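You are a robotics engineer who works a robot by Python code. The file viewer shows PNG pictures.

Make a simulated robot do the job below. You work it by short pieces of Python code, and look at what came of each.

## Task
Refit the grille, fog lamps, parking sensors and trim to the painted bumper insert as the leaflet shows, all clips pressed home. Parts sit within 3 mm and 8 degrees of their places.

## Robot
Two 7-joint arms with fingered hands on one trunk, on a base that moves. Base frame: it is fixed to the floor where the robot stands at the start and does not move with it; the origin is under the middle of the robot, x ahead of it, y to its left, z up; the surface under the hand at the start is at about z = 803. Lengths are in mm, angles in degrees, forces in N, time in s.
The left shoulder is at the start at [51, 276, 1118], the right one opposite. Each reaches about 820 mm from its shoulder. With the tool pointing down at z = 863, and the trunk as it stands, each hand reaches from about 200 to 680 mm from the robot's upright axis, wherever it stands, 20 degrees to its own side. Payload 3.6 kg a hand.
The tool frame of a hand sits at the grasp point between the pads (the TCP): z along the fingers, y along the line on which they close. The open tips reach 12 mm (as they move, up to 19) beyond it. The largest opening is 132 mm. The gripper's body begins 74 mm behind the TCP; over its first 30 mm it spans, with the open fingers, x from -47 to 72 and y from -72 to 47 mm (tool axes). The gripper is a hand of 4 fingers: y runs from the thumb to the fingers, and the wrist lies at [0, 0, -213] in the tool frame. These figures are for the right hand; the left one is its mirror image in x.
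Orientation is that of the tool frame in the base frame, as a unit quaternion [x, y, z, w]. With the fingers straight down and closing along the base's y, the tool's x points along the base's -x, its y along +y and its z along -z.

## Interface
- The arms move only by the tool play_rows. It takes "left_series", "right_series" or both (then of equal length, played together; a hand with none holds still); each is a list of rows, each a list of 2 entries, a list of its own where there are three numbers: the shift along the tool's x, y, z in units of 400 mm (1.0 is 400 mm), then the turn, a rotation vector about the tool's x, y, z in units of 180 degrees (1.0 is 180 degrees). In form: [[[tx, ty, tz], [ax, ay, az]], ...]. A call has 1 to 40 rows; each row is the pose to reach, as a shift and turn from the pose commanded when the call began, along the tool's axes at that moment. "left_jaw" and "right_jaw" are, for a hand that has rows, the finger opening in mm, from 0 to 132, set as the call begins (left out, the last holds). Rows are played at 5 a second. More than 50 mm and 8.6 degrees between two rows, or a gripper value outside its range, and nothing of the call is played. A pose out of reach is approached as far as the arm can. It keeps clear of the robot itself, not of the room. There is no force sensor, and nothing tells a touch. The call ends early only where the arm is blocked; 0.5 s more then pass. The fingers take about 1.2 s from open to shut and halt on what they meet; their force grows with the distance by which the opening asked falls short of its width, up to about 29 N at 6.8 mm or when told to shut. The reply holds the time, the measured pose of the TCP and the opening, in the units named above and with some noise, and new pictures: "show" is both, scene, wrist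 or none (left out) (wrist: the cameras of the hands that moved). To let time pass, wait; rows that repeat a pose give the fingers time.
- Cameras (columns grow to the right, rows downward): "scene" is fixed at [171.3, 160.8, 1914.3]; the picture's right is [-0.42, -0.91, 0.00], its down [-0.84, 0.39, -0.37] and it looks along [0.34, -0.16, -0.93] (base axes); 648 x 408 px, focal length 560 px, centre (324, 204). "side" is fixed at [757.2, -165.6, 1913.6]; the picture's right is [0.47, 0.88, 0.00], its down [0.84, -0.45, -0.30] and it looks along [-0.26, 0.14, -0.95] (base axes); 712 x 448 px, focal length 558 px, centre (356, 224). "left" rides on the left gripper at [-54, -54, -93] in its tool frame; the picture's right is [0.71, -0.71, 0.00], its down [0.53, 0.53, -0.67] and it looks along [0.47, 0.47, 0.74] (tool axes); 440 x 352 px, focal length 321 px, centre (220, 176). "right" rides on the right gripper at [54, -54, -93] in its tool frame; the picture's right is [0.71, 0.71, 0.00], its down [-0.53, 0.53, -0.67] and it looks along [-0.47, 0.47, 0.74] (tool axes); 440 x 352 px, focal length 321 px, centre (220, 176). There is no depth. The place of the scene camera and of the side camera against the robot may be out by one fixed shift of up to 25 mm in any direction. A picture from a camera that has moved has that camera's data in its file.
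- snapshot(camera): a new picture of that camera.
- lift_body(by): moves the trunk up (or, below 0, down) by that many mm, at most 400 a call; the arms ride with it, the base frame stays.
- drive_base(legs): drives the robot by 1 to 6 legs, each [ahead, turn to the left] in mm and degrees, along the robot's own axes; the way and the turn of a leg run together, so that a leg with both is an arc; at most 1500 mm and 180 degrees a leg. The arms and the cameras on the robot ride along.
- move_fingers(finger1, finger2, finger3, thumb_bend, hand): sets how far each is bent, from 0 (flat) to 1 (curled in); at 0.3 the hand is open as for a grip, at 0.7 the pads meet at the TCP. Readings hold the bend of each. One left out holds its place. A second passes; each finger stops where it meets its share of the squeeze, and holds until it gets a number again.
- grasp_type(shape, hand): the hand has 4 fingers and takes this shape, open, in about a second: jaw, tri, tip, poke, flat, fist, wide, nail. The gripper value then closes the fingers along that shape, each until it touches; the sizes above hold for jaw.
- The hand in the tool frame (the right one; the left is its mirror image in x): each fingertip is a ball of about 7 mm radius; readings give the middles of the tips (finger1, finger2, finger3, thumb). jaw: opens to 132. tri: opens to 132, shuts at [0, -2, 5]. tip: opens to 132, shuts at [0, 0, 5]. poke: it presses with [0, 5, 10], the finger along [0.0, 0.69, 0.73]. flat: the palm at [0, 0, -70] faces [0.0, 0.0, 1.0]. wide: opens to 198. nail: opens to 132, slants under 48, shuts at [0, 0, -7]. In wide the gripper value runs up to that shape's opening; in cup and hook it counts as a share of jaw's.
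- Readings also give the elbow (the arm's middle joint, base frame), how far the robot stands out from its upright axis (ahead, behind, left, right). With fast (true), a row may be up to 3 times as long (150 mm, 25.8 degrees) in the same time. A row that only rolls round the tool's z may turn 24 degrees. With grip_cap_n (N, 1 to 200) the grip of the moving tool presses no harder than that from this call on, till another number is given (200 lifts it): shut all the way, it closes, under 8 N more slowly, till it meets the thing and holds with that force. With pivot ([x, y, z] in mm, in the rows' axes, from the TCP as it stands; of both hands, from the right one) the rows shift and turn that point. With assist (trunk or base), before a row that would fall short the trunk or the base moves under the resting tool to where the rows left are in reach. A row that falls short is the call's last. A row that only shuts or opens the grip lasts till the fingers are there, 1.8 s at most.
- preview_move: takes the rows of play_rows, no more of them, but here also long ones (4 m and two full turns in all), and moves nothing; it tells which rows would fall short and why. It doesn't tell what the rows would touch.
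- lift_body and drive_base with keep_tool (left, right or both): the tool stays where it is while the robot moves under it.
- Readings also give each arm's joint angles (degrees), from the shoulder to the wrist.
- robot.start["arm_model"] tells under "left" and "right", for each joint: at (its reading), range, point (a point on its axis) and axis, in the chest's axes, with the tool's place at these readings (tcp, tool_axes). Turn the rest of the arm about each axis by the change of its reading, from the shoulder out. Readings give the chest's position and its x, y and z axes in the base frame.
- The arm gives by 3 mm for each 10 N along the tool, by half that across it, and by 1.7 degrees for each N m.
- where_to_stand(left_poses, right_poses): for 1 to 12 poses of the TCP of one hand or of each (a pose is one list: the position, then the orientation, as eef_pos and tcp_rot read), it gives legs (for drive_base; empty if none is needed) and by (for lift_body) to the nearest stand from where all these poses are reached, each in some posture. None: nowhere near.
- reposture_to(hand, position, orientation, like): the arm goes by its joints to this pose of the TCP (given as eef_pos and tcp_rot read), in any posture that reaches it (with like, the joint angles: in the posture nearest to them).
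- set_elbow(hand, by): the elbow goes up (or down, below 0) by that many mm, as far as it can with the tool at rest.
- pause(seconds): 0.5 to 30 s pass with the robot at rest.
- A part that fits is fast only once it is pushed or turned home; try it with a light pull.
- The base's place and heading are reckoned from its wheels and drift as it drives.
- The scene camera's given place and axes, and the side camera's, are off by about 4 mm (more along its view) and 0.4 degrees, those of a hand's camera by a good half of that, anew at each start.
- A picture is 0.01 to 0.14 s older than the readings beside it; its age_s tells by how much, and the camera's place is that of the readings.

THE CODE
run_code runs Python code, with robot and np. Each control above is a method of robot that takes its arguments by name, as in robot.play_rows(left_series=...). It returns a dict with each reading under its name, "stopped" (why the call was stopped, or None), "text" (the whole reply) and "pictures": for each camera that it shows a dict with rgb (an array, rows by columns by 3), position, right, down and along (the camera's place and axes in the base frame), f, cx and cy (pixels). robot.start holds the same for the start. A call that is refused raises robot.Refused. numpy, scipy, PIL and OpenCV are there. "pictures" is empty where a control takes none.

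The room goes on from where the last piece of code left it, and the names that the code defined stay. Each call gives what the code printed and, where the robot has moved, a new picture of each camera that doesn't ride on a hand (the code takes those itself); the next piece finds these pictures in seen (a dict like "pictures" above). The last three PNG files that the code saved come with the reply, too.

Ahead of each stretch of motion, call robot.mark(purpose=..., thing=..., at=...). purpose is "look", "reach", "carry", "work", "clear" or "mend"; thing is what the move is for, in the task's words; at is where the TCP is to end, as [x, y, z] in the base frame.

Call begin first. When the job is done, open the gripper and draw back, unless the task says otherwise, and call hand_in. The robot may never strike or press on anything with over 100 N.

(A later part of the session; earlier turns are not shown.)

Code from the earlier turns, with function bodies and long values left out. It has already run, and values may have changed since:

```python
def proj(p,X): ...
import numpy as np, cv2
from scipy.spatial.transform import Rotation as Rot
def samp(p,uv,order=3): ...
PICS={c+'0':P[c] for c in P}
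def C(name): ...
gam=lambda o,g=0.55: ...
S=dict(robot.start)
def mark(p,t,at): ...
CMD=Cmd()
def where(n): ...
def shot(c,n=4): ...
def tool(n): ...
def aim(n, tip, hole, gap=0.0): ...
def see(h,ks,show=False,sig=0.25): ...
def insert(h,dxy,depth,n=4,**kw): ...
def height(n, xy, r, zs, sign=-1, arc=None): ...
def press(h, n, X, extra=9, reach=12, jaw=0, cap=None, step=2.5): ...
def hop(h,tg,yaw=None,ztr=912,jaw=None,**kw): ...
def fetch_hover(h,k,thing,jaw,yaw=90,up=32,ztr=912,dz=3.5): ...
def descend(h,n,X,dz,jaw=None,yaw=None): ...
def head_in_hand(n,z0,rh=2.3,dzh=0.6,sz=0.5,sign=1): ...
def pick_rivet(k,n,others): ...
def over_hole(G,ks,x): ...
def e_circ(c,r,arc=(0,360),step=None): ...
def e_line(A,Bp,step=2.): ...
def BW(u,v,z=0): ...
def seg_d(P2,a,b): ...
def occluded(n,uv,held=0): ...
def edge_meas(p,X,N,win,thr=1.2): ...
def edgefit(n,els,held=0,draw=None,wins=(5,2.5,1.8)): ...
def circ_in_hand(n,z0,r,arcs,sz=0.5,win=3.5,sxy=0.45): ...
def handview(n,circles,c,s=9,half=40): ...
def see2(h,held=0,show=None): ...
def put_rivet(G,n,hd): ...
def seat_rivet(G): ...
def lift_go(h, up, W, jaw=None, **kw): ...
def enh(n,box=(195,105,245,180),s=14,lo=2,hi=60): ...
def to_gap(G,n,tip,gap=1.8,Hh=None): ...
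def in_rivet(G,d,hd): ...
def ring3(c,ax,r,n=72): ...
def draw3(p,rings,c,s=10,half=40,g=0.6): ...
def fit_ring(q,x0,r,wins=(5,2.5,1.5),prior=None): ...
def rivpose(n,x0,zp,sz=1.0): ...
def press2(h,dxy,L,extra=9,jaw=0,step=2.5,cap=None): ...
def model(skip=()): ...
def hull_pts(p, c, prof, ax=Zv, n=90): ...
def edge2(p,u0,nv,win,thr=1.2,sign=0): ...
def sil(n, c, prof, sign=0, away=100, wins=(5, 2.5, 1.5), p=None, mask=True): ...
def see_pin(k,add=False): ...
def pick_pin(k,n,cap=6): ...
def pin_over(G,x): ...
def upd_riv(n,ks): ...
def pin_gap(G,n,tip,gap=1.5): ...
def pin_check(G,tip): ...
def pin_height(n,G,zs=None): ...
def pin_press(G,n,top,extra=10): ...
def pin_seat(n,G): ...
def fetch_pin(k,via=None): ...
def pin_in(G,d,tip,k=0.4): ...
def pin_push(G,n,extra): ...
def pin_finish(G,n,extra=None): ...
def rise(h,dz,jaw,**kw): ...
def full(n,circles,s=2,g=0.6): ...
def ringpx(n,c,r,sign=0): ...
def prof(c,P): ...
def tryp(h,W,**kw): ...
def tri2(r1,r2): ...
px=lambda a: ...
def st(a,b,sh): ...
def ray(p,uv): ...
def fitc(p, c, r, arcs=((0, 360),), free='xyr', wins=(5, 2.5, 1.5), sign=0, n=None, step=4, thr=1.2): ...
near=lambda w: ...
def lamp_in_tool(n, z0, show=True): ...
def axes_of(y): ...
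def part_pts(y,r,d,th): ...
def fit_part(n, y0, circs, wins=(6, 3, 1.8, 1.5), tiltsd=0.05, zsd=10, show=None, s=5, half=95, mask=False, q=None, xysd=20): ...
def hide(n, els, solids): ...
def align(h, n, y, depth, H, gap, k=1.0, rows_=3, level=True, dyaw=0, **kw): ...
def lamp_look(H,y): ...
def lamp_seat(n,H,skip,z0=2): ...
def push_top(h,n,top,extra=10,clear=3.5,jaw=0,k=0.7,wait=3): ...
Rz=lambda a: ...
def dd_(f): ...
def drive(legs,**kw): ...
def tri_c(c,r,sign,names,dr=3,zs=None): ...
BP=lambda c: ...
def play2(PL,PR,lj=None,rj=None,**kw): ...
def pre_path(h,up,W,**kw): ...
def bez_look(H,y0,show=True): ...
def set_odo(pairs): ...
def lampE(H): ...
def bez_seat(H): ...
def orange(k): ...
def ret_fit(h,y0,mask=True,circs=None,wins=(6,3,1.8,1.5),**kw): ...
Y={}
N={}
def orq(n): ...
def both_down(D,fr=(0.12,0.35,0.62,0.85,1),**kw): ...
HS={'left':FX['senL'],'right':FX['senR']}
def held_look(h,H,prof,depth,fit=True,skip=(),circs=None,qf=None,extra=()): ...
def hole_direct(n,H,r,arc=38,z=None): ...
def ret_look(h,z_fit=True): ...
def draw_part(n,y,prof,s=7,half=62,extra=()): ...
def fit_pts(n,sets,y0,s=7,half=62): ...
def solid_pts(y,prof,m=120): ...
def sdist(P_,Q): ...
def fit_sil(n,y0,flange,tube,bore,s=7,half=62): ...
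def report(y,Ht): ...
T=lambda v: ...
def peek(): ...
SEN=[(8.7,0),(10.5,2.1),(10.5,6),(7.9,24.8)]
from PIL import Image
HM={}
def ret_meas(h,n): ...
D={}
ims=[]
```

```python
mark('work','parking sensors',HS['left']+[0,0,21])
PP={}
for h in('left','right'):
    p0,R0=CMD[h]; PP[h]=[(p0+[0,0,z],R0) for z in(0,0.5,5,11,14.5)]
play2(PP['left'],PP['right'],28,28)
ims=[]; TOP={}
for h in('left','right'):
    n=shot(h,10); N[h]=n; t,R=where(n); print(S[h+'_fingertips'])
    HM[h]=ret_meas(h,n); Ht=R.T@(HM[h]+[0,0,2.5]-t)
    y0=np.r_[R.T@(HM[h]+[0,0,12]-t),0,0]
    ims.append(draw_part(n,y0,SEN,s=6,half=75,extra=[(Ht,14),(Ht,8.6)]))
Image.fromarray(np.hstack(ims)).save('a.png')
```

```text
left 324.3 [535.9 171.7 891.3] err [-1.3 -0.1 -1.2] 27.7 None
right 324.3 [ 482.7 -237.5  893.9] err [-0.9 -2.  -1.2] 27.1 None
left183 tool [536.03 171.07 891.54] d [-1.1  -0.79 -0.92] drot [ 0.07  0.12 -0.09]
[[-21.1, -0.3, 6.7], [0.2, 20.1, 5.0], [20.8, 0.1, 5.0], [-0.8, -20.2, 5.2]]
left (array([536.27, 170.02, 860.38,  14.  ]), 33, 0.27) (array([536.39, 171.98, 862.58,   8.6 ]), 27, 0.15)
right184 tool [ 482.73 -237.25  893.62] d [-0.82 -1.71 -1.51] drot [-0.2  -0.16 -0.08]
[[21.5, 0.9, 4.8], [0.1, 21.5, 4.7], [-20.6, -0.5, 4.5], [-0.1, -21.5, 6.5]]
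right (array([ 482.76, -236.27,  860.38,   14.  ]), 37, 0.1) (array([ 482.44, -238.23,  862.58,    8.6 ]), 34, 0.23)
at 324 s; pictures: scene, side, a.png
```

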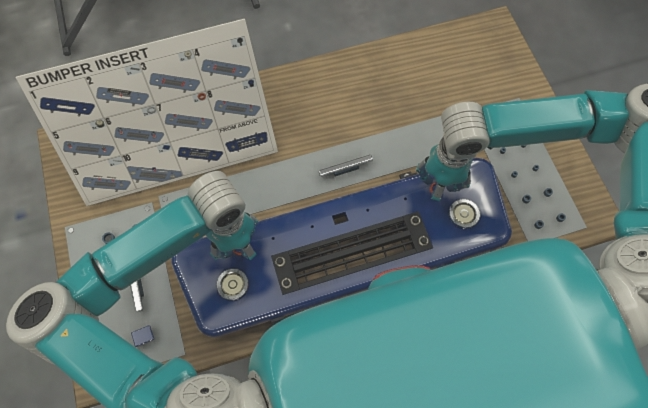

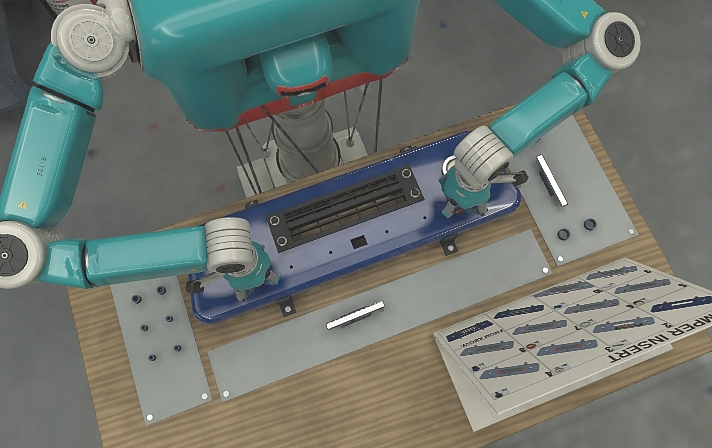

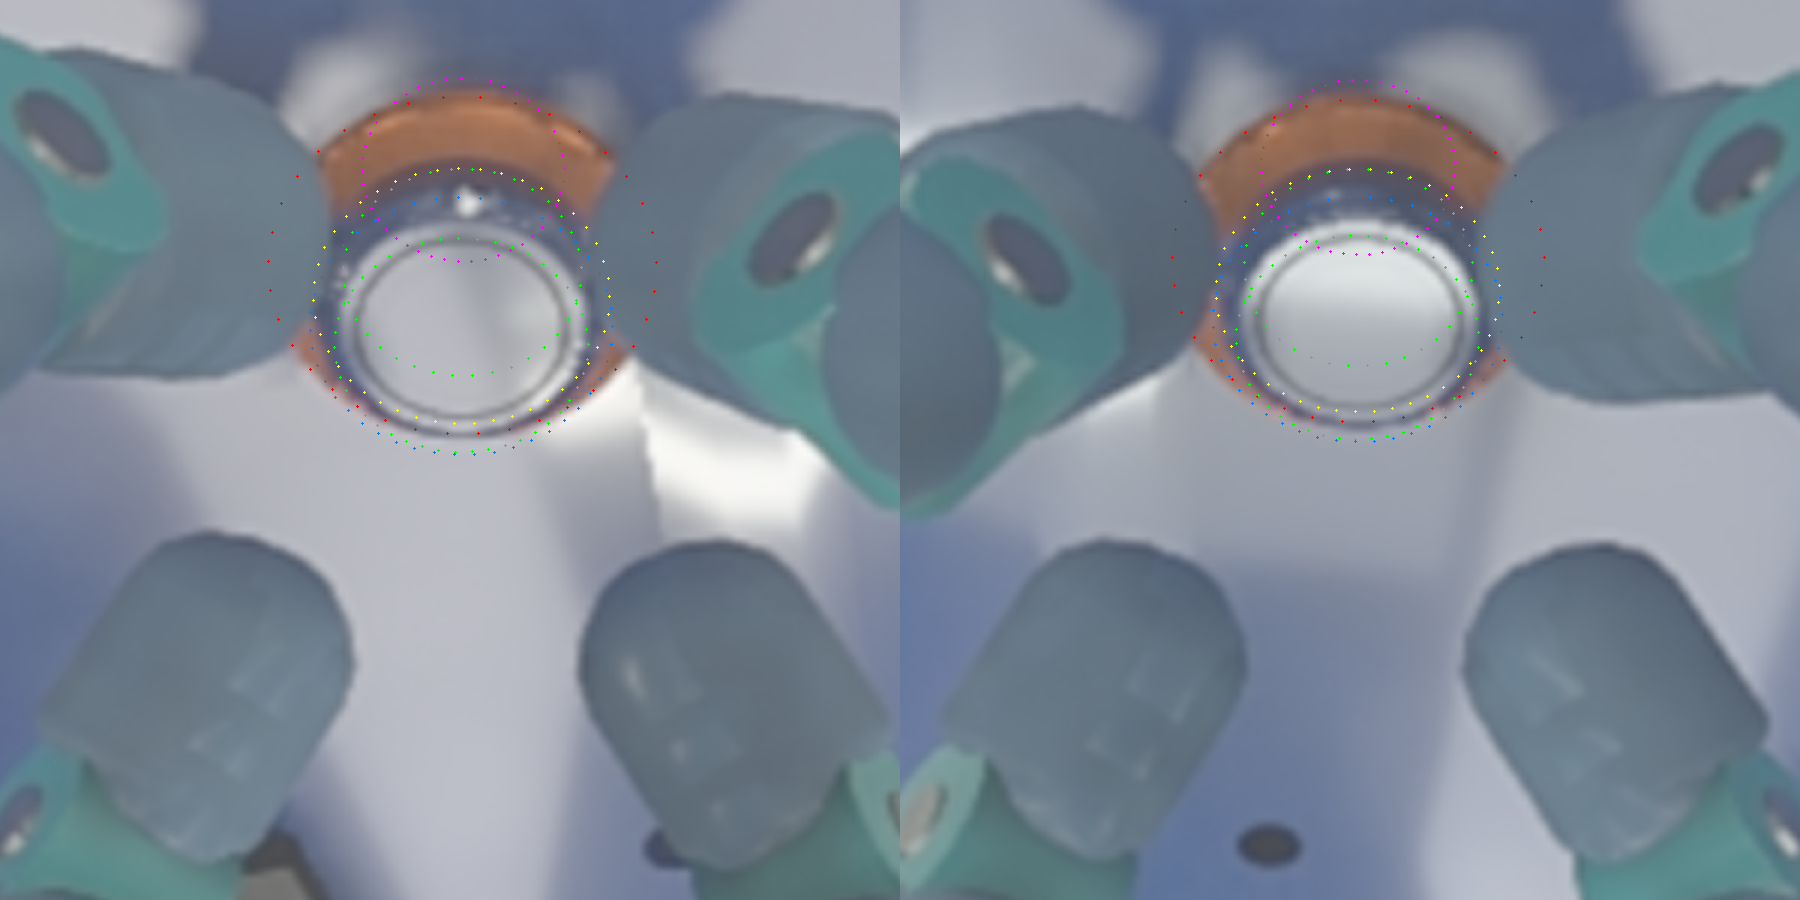

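```python
def sen_height(h,n):
    p=orange(n); H=HS[h]; v=p['position']-H; a0=np.degrees(np.arctan2(v[1],v[0]))
    v1=fitc(p,H+[0,0,0.3],14,((a0-50,a0+50),),'xy',(5,2.5,1.5),step=3)
    c=np.r_[v1[0][:2],H[2]+9.5]
    v2=fitc(C(n),c,7.45,((0,360),),'z',(4,2.5,1.5),step=5,sign=0)
    v3=fitc(C(n),v2[0][:3],8.72,((a0-70,a0+70),),'z',(3,2,1.5),step=5,sign=0)
    print(h,n,'ret',v1,'\n ring',v2[0][2]-H[2],v2[1:],'face',v3[0][2]-H[2],v3[1:]); return c
for h in('left','right'): TOP[h]=sen_height(h,N[h])
PP={}
for h in('left','right'):
    t,R=tool(N[h]); p0,R0=CMD[h]; d=np.r_[(TOP[h][:2]-t[:2])*0.6,0]; L=t[2]-(HS[h][2]+8.5)-12.3+10; print(h,d,L)
    zs=[0.0,1.0,3.5]+list(np.linspace(3.5,L,8)[1:]); PP[h]=[(p0+d-[0,0,z],R0) for z in zs]
play2(PP['left'],PP['right'],0,0,grip_cap_n=29)
ims=[]
for h in('left','right'):
    n=shot(h,10); t,R=where(n); print(S[h+'_fingertips']); Ht=R.T@(np.r_[TOP[h][:2],HS[h][2]+2.5]-t)
    ims.append(handview(n,[(Ht,14)],[0,0,8],6,75))
Image.fromarray(np.hstack(ims)).save('a.png')
```

```text
left left183 ret (array([536.29, 170.01, 860.38,  14.  ]), 33, 0.25) 
 ring 9.77135625815356 (60, 0.56) face 8.423847901494241 (28, 0.63)
right right184 ret (array([ 482.76, -236.27,  860.38,   14.  ]), 34, 0.1) 
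 ring 9.841962928931821 (62, 0.61) face 8.416926363391212 (28, 0.4)
left [ 0.15 -0.64  0.  ] 20.662411109926847
right [0.02 0.59 0.  ] 22.737028176023568
left 327.5 [536.4 170.  883.5] err [-0.9 -1.2 11.7] 0.1 None
right 327.5 [ 483.7 -235.4  882.7] err [ 0.2 -0.4 10.3] 0.0 None
left185 tool [536.08 169.48 882.74] d [-1.21 -1.75 10.93] drot [ 0.04 -0.32 -0.2 ]
[[-4.5, 0.5, 6.0], [0.1, 4.2, 5.8], [5.9, -0.6, 5.0], [0.0, -4.8, 5.4]]
right186 tool [ 483.83 -234.98  882.48] d [ 0.25 -0.03 10.09] drot [-0.11 -0.94 -0.03]
[[6.2, -0.5, 4.1], [-0.2, 4.5, 5.4], [-4.6, 0.2, 6.7], [0.4, -4.2, 5.3]]
at 328 s; pictures: scene, side, a.png
```

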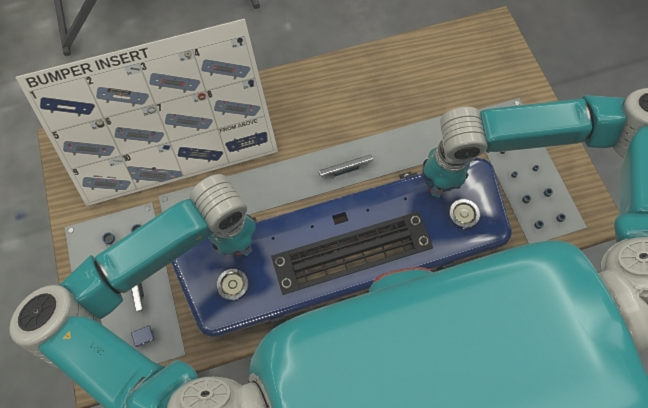

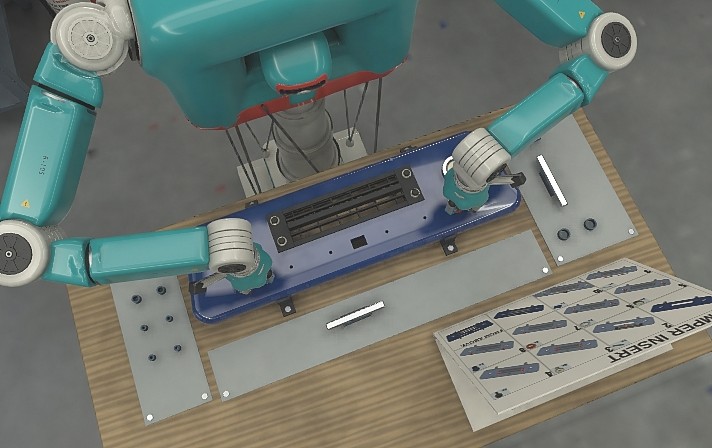

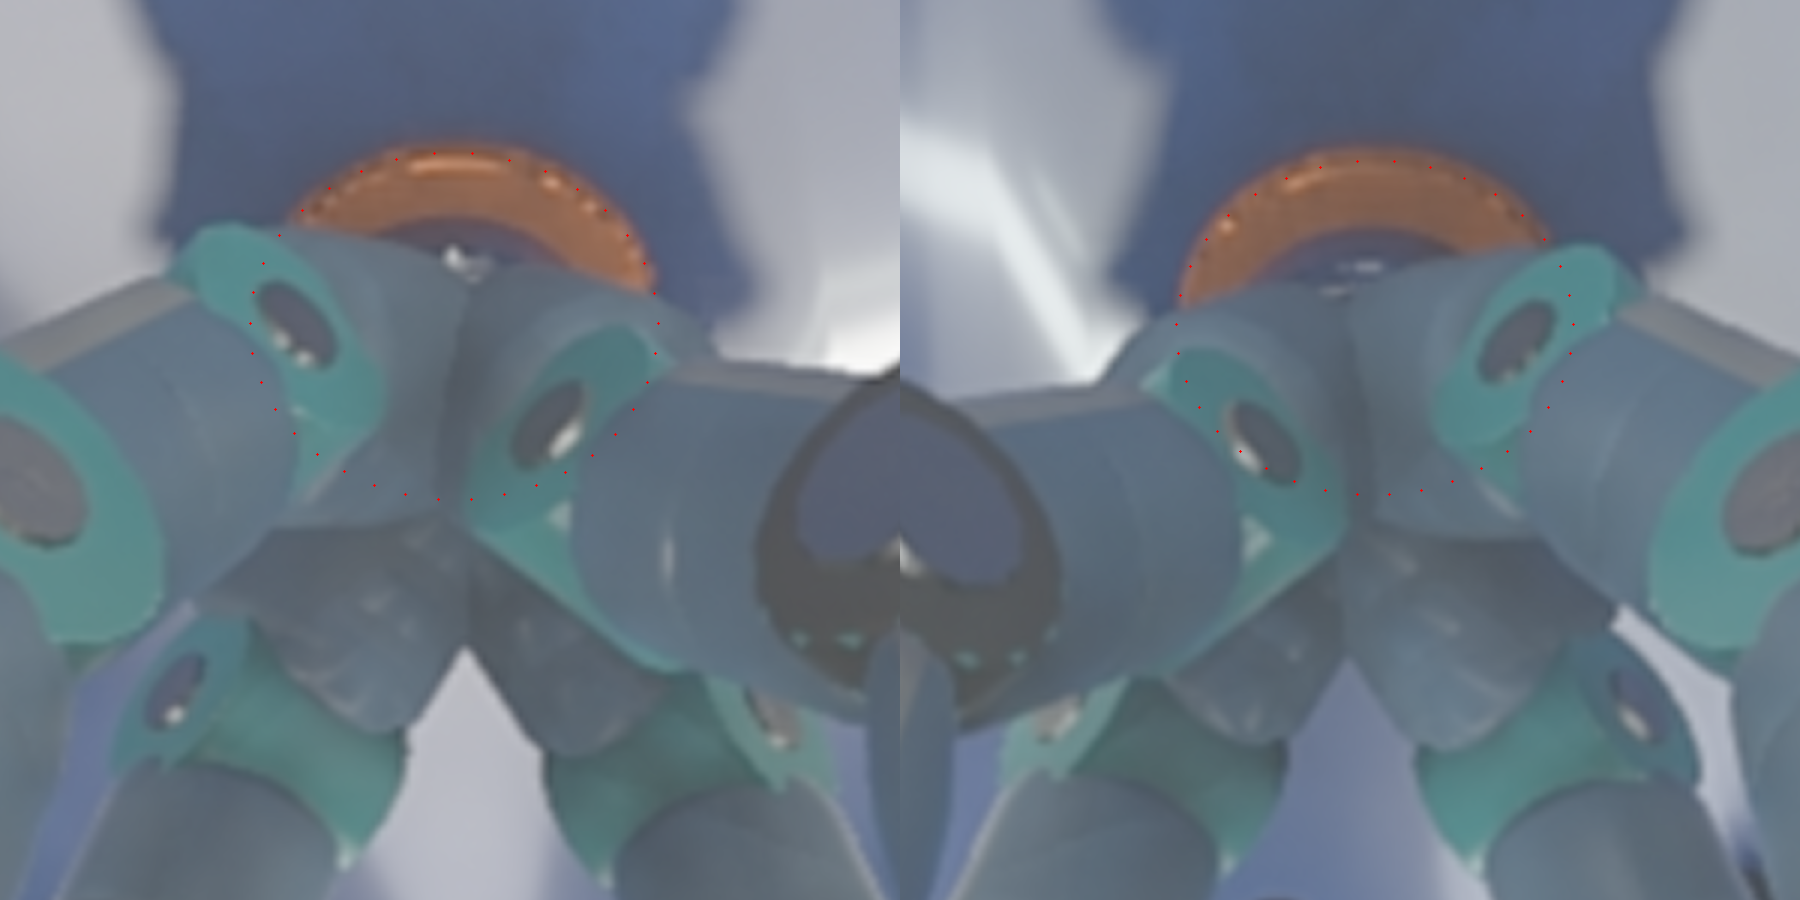

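```python
mark('clear','parking sensors',HS['left']+[0,0,50])
PP={}
for h in('left','right'):
    p0,R0=CMD[h]; PP[h]=[(p0+[0,0,z],R0) for z in(10,22,32,38)]
play2(PP['left'],PP['right'])
ims=[]
def sen_seat(h,n):
    p=orange(n); H=HS[h]; v=p['position']-H; a0=np.degrees(np.arctan2(v[1],v[0]))
    v1=fitc(p,H+[0,0,0.3],14,((a0-50,a0+50),),'xy',(5,2.5,1.5),step=3)
    c=np.r_[v1[0][:2],H[2]+3]
    v2=fitc(p,c,10.5,((a0-45,a0+45),),'z',(4,2.5,1.5),step=4)
    print(h,n,'ret',v1,'head bottom',round(v2[0][2]-H[2],2),v2[1:]); return c
for h,n0,n1 in(('left','left183','left185'),('right','right184','right186')):
    n=shot(h,10); t,R=where(n); N[h]=n
    for k in(n0,n1,n): c=sen_seat(h,k)
    Ht=R.T@(c-t); ims.append(handview(n,[(Ht,10.5)],Ht,10,45))
Image.fromarray(np.hstack(ims)).save('a.png')
```

```text
left 328.9 [535.9 170.  910. ] err [-1.4 -1.2  0.2] 0.1 None
right 328.9 [ 483.2 -236.2  909.4] err [-0.3 -1.3 -1. ] 0.0 None
left187 tool [535.69 170.01 910.18] d [-1.59 -1.22  0.38] drot [ 0.03  0.01 -0.15]
left left183 ret (array([536.29, 170.01, 860.38,  14.  ]), 33, 0.25) head bottom 2.79 (23, 0.39)
left left185 ret (array([536.18, 169.34, 860.38,  14.  ]), 34, 0.16) head bottom 3.26 (20, 0.21)
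left left187 ret (array([535.59, 169.47, 860.38,  14.  ]), 34, 0.1) head bottom 3.27 (21, 0.22)
right188 tool [ 483.25 -236.35  909.12] d [-0.32 -1.39 -1.26] drot [-0.19 -0.11 -0.1 ]
right right184 ret (array([ 482.76, -236.27,  860.38,   14.  ]), 34, 0.1) head bottom 2.6 (23, 0.25)
right right186 ret (array([ 482.75, -235.86,  860.38,   14.  ]), 34, 0.09) head bottom 4.17 (21, 0.1)
right right188 ret (array([ 483.2 , -236.13,  860.38,   14.  ]), 34, 0.11) head bottom 4.24 (23, 0.17)
at 329 s; pictures: scene, side, a.png
```

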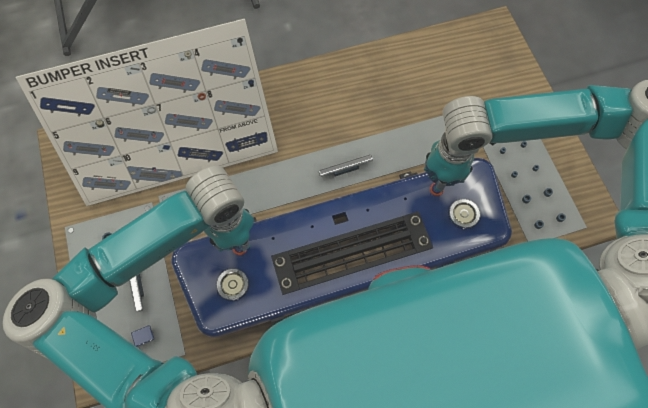

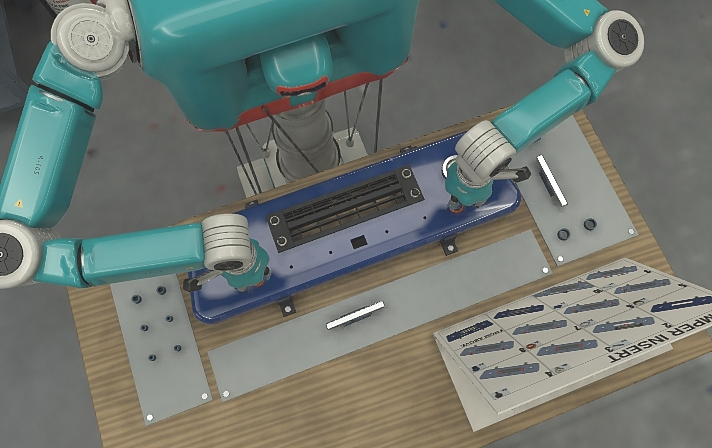

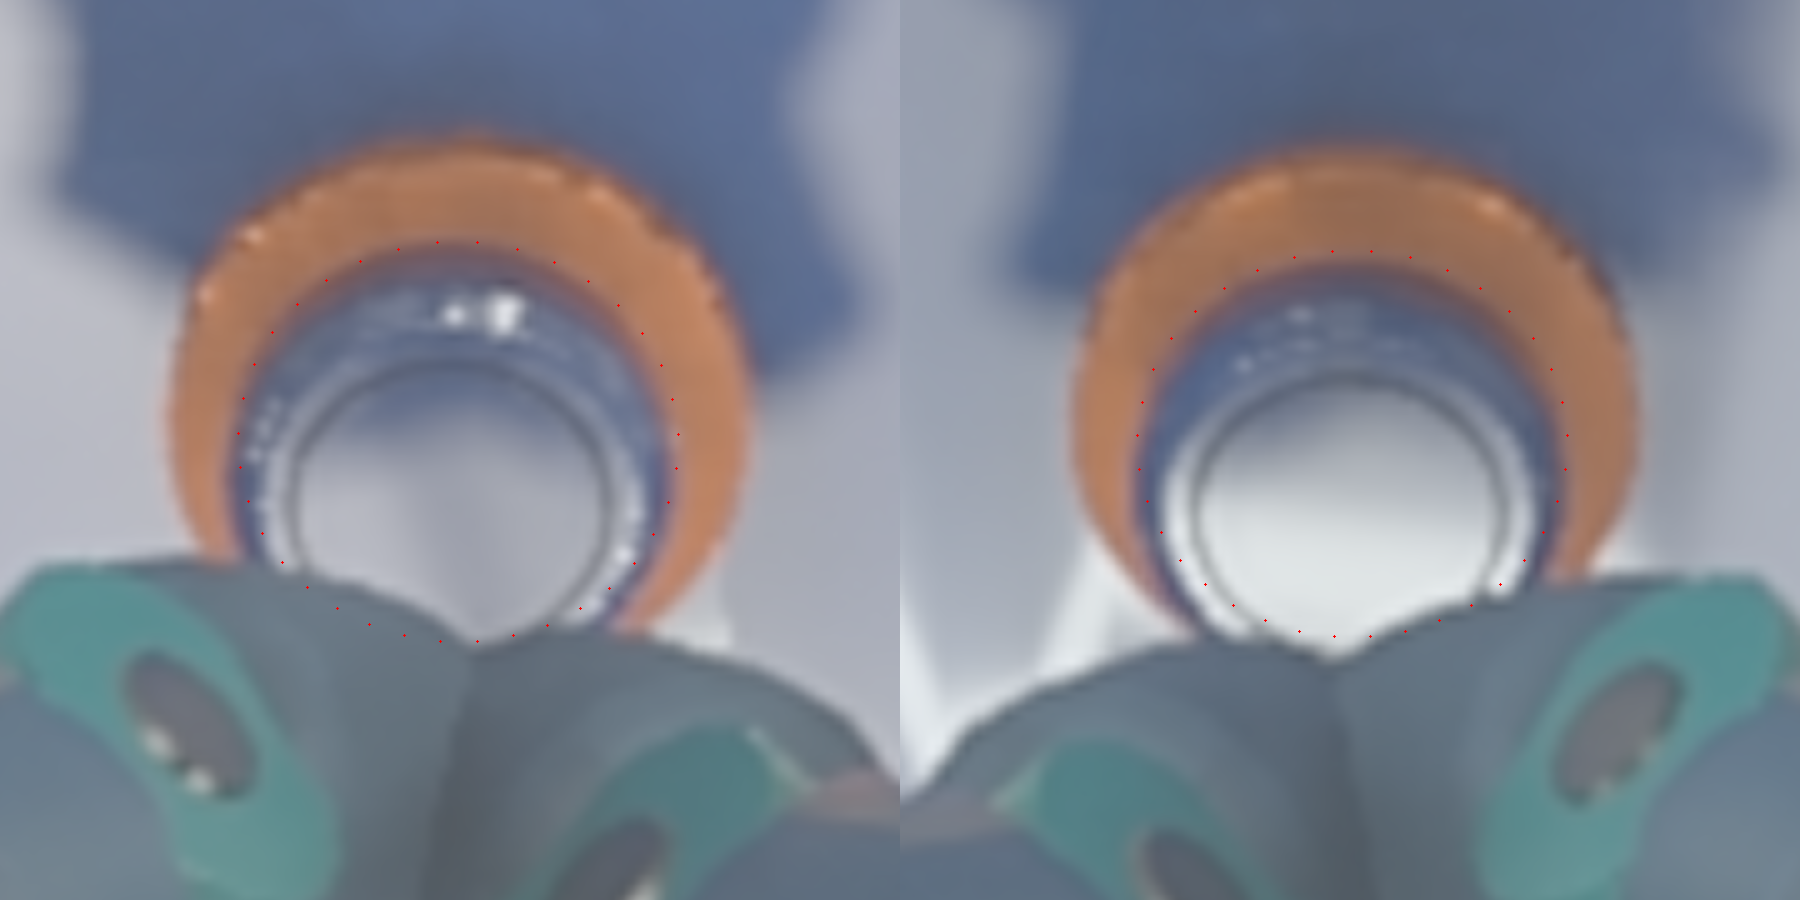

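```python
SR0=np.array([625.5,-105.5,828]); SL0=np.array([572,390,828.]); TC0=np.array([470,403,815.])
for nm,X in(('SR',SR0),('SL',SL0),('TC',TC0)):
    out=[]
    for k in PICS:
        if k.startswith(('left','right')):
            p=C(k); v=X-p['position']
            if v@p['along']>30:
                u=proj(p,X)
                if 10<u[0]<430 and 10<u[1]<320: out.append((k,int(np.linalg.norm(v)),int(u[0]),int(u[1]),bool(occluded(k,u[None])[0])))
    print(nm,[o for o in out if not o[4]])
```

```text
Traceback (most recent call last):
  File "code197", line 9, in <module>
    if 10<u[0]<430 and 10<u[1]<320: out.append((k,int(np.linalg.norm(v)),int(u[0]),int(u[1]),bool(occluded(k,u[None])[0])))
                                                                                                  ~~~~~~~~^^^^^^^^^^^
KeyError: 'tips'
at 329 s; pictures: none, as the robot has not moved
```

```python
for nm,X in(('SR',SR0),('SL',SL0),('TC',TC0)):
    out=[]
    for k in PICS:
        if k.startswith(('left','right')):
            p=C(k); v=X-p['position']
            if v@p['along']>30:
                u=proj(p,X)
                if 10<u[0]<430 and 10<u[1]<320:
                    try: oc=bool(occluded(k,u[None])[0])
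                    except Exception: oc=False
                    if not oc: out.append((k,int(np.linalg.norm(v)),int(u[0]),int(u[1])))
    print(nm,out)
```

```text
SR [('right0', 423, 240, 197), ('right2', 380, 329, 138), ('left169', 205, 251, 245), ('right170', 208, 199, 248), ('left171', 193, 253, 285), ('right172', 192, 198, 278), ('left173', 194, 252, 286), ('right174', 192, 200, 278)]
SL [('left1', 463, 94, 164), ('left22', 240, 137, 42)]
TC [('left0', 477, 70, 149), ('left1', 508, 151, 199), ('left22', 247, 288, 14), ('right98', 410, 231, 299), ('right101', 409, 231, 302), ('right103', 409, 232, 299), ('right115', 441, 271, 300), ('right116', 324, 227, 260), ('right117', 319, 228, 267), ('right118', 313, 227, 281), ('right119', 313, 226, 281), ('right120', 318, 227, 269), ('left126', 317, 247, 264), ('left127', 316, 248, 263), ('left128', 307, 250, 281), ('left129', 315, 248, 267), ('left130', 313, 249, 271), ('left144', 149, 404, 69)]
at 329 s; pictures: none, as the robot has not moved
```

```python
def crop(k,X,half,s,g=0.7):
    p=C(k); u=proj(p,np.array(X,float)); x0,y0=int(u[0]-half),int(u[1]-half)
    xs=(np.arange(2*half*s)+0.5)/s; UV=np.stack(np.meshgrid(x0+xs,y0+xs),-1)
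    im=np.ascontiguousarray(gam(np.clip(samp(p,UV),0,255),g)); cv2.putText(im,k,(5,20),0,0.7,(255,0,0),2); return im
Image.fromarray(np.hstack([crop('left169',SR0,75,6),crop('right170',SR0,75,6)])).save('a.png')
Image.fromarray(np.hstack([crop('left22',SL0,110,4),crop('left130',(SL0+TC0)/2,110,4)])).save('b.png')
Image.fromarray(np.hstack([crop('left144',TC0,55,8),crop('right117',TC0,55,8)])).save('c.png')
```

```text
at 329 s; pictures: a.png, b.png, c.png
```

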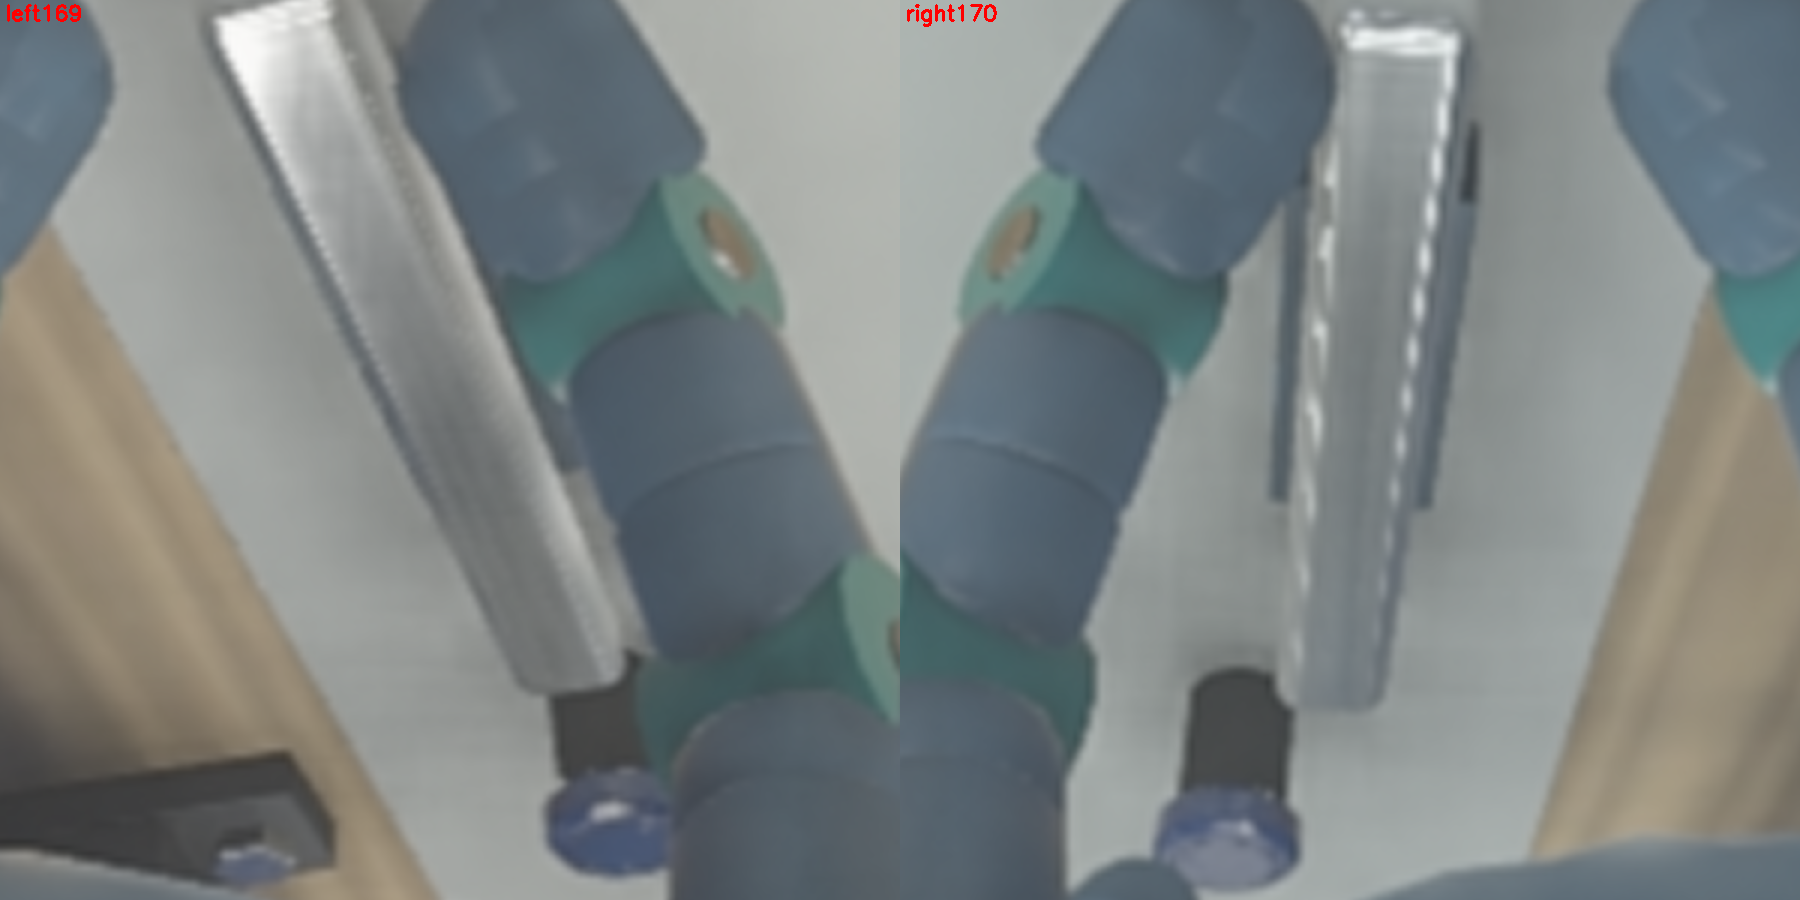

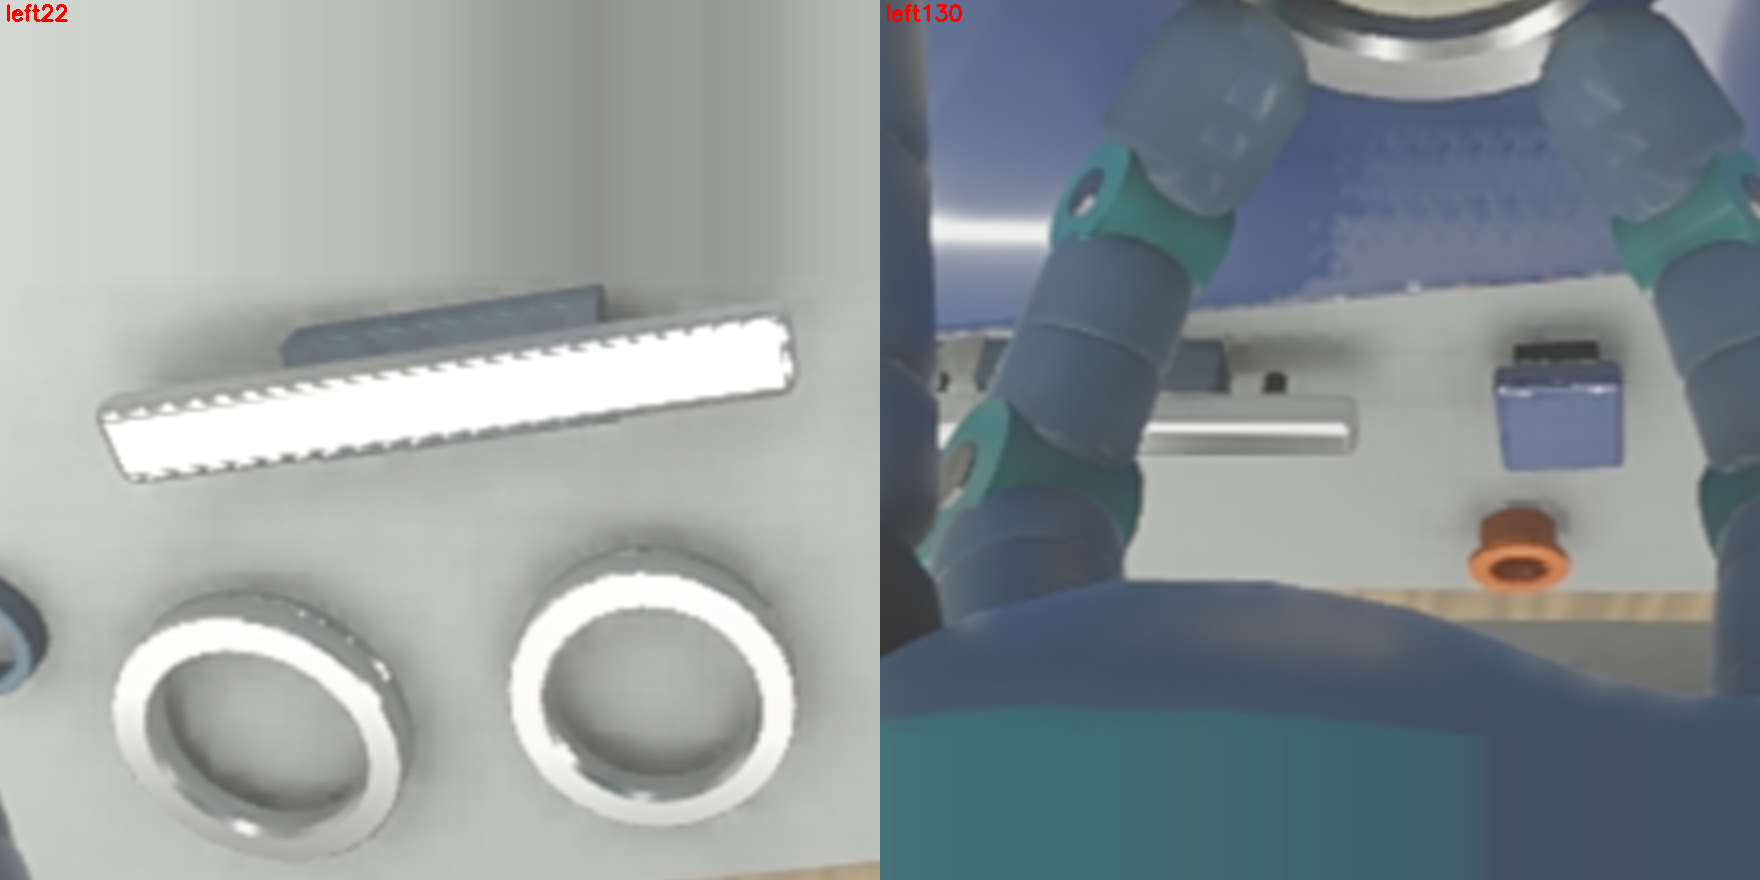

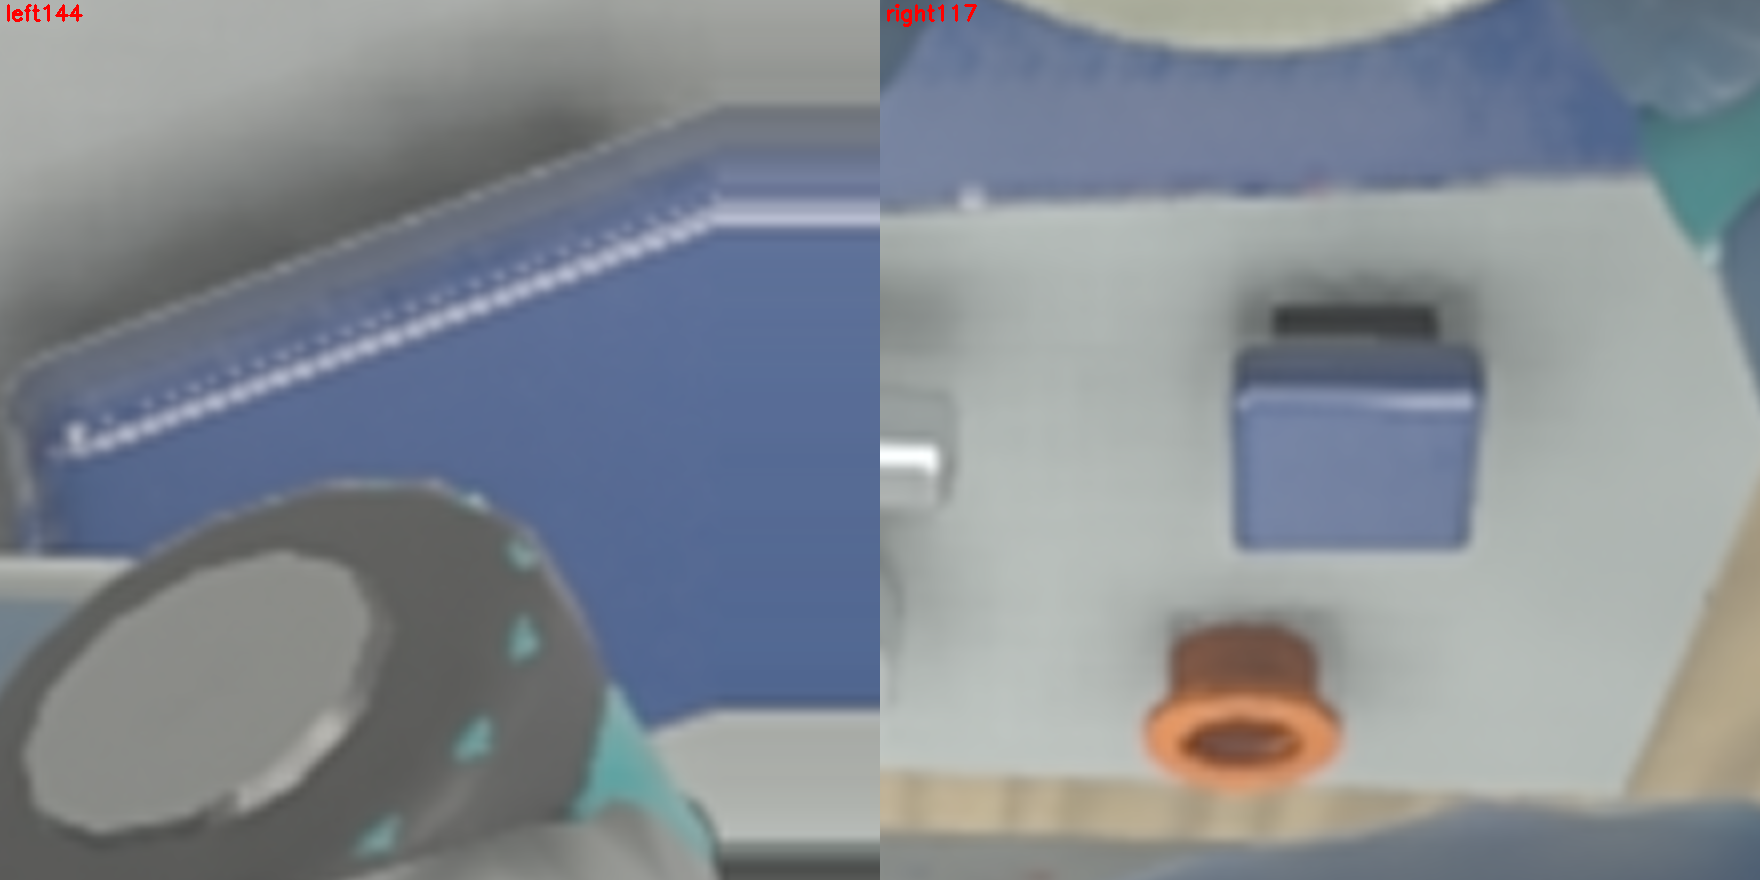

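```python
from scipy.spatial import ConvexHull
def fib(n):
    i=np.arange(n)+0.5; z=1-2*i/n; a=np.pi*(1+5**0.5)*i; return np.stack([np.sqrt(1-z*z)*np.cos(a),np.sqrt(1-z*z)*np.sin(a),z],1)
SG=np.array([[a,b,c] for a in(-1,1) for b in(-1,1) for c in(-1,1)],float)
def box_sil(p,c,R,dim,rr,step=3.0):
    # silhouette samples of a rounded box: list of (corner i, corner j, f, normal dir) -> points
    cs=c+(SG*(np.array(dim)/2-rr))@R.T; u=proj(p,cs); hv=ConvexHull(u).vertices; out=[]
    for i,j in zip(hv,np.roll(hv,-1)):
        L=np.linalg.norm(u[j]-u[i]); m=int(L/step)
        if m<1: continue
        for f in (np.arange(m)+0.5)/m: out.append((i,j,f))
    return np.array(out)
def box_pts(p,c,R,dim,rr,sm):
    cs=c+(SG*(np.array(dim)/2-rr))@R.T; i=sm[:,0].astype(int); j=sm[:,1].astype(int); f=sm[:,2:3]
    X=cs[i]*(1-f)+cs[j]*f; nrm=np.cross(X-p['position'],cs[j]-cs[i]); nrm/=np.linalg.norm(nrm,axis=1)[:,None]
    nrm*=np.sign(np.sum(nrm*(X-c),1))[:,None]
    return X+rr*nrm,nrm,(cs[j]-cs[i])/np.linalg.norm(cs[j]-cs[i],axis=1)[:,None]
def Rzd(a): return Rot.from_rotvec([0,0,np.radians(a)]).as_matrix()
def crop_o(k,X,half,s,pts,g=0.7,p=None):
    p=p or C(k); u=proj(p,np.array(X,float)); x0,y0=int(u[0]-half),int(u[1]-half)
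    xs=(np.arange(2*half*s)+0.5)/s; UV=np.stack(np.meshgrid(x0+xs,y0+xs),-1)
    im=np.ascontiguousarray(gam(np.clip(samp(p,UV),0,255),g)); cv2.putText(im,k,(5,20),0,0.7,(255,0,0),2)
    for Q,col in zip(pts,[(255,0,0),(0,255,0),(255,0,255),(0,128,255),(255,255,0),(0,255,255)]*3):
        for a in (proj(p,Q)-[x0,y0])*s: cv2.circle(im,(int(a[0]),int(a[1])),1,col,-1)
    return im
def boxo(p,c,R,dim,rr,step=3.): return box_pts(p,c,R,dim,rr,box_sil(p,c,R,dim,rr,step))[0]
def ring(c,r,R=np.eye(3),n=24):
    th=np.arange(n)*2*np.pi/n; return c+np.stack([r*np.cos(th),r*np.sin(th),0*th],1)@R.T
def strip_o(k,c,a,dim=(118,12,10),rr=2,peg=(2.7,9),p=None,R=None):
    p=p or C(k); R=Rzd(a) if R is None else R
    return [boxo(p,c,R,dim,rr)]+[np.vstack([ring(c+R@[s_*40,0,-dim[2]/2-peg[1]],peg[0],R,12)]) for s_ in(-1,1)]
cR=np.array([625.5,-105.5,823]); cL=np.array([572,390,823.])
Image.fromarray(np.hstack([crop_o(k,cR,75,6,strip_o(k,cR,82.5)) for k in('left169','right170')])).save('a.png')
Image.fromarray(np.hstack([crop_o(k,cL,110,4,strip_o(k,cL,-7.5)) for k in('left22','left130')])).save('b.png')
Image.fromarray(np.hstack([crop_o(k,cL,75,6,strip_o(k,cL,-7.5)) for k in('right115','right119')])).save('c.png')
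```

```text
at 329 s; pictures: a.png, b.png, c.png
```

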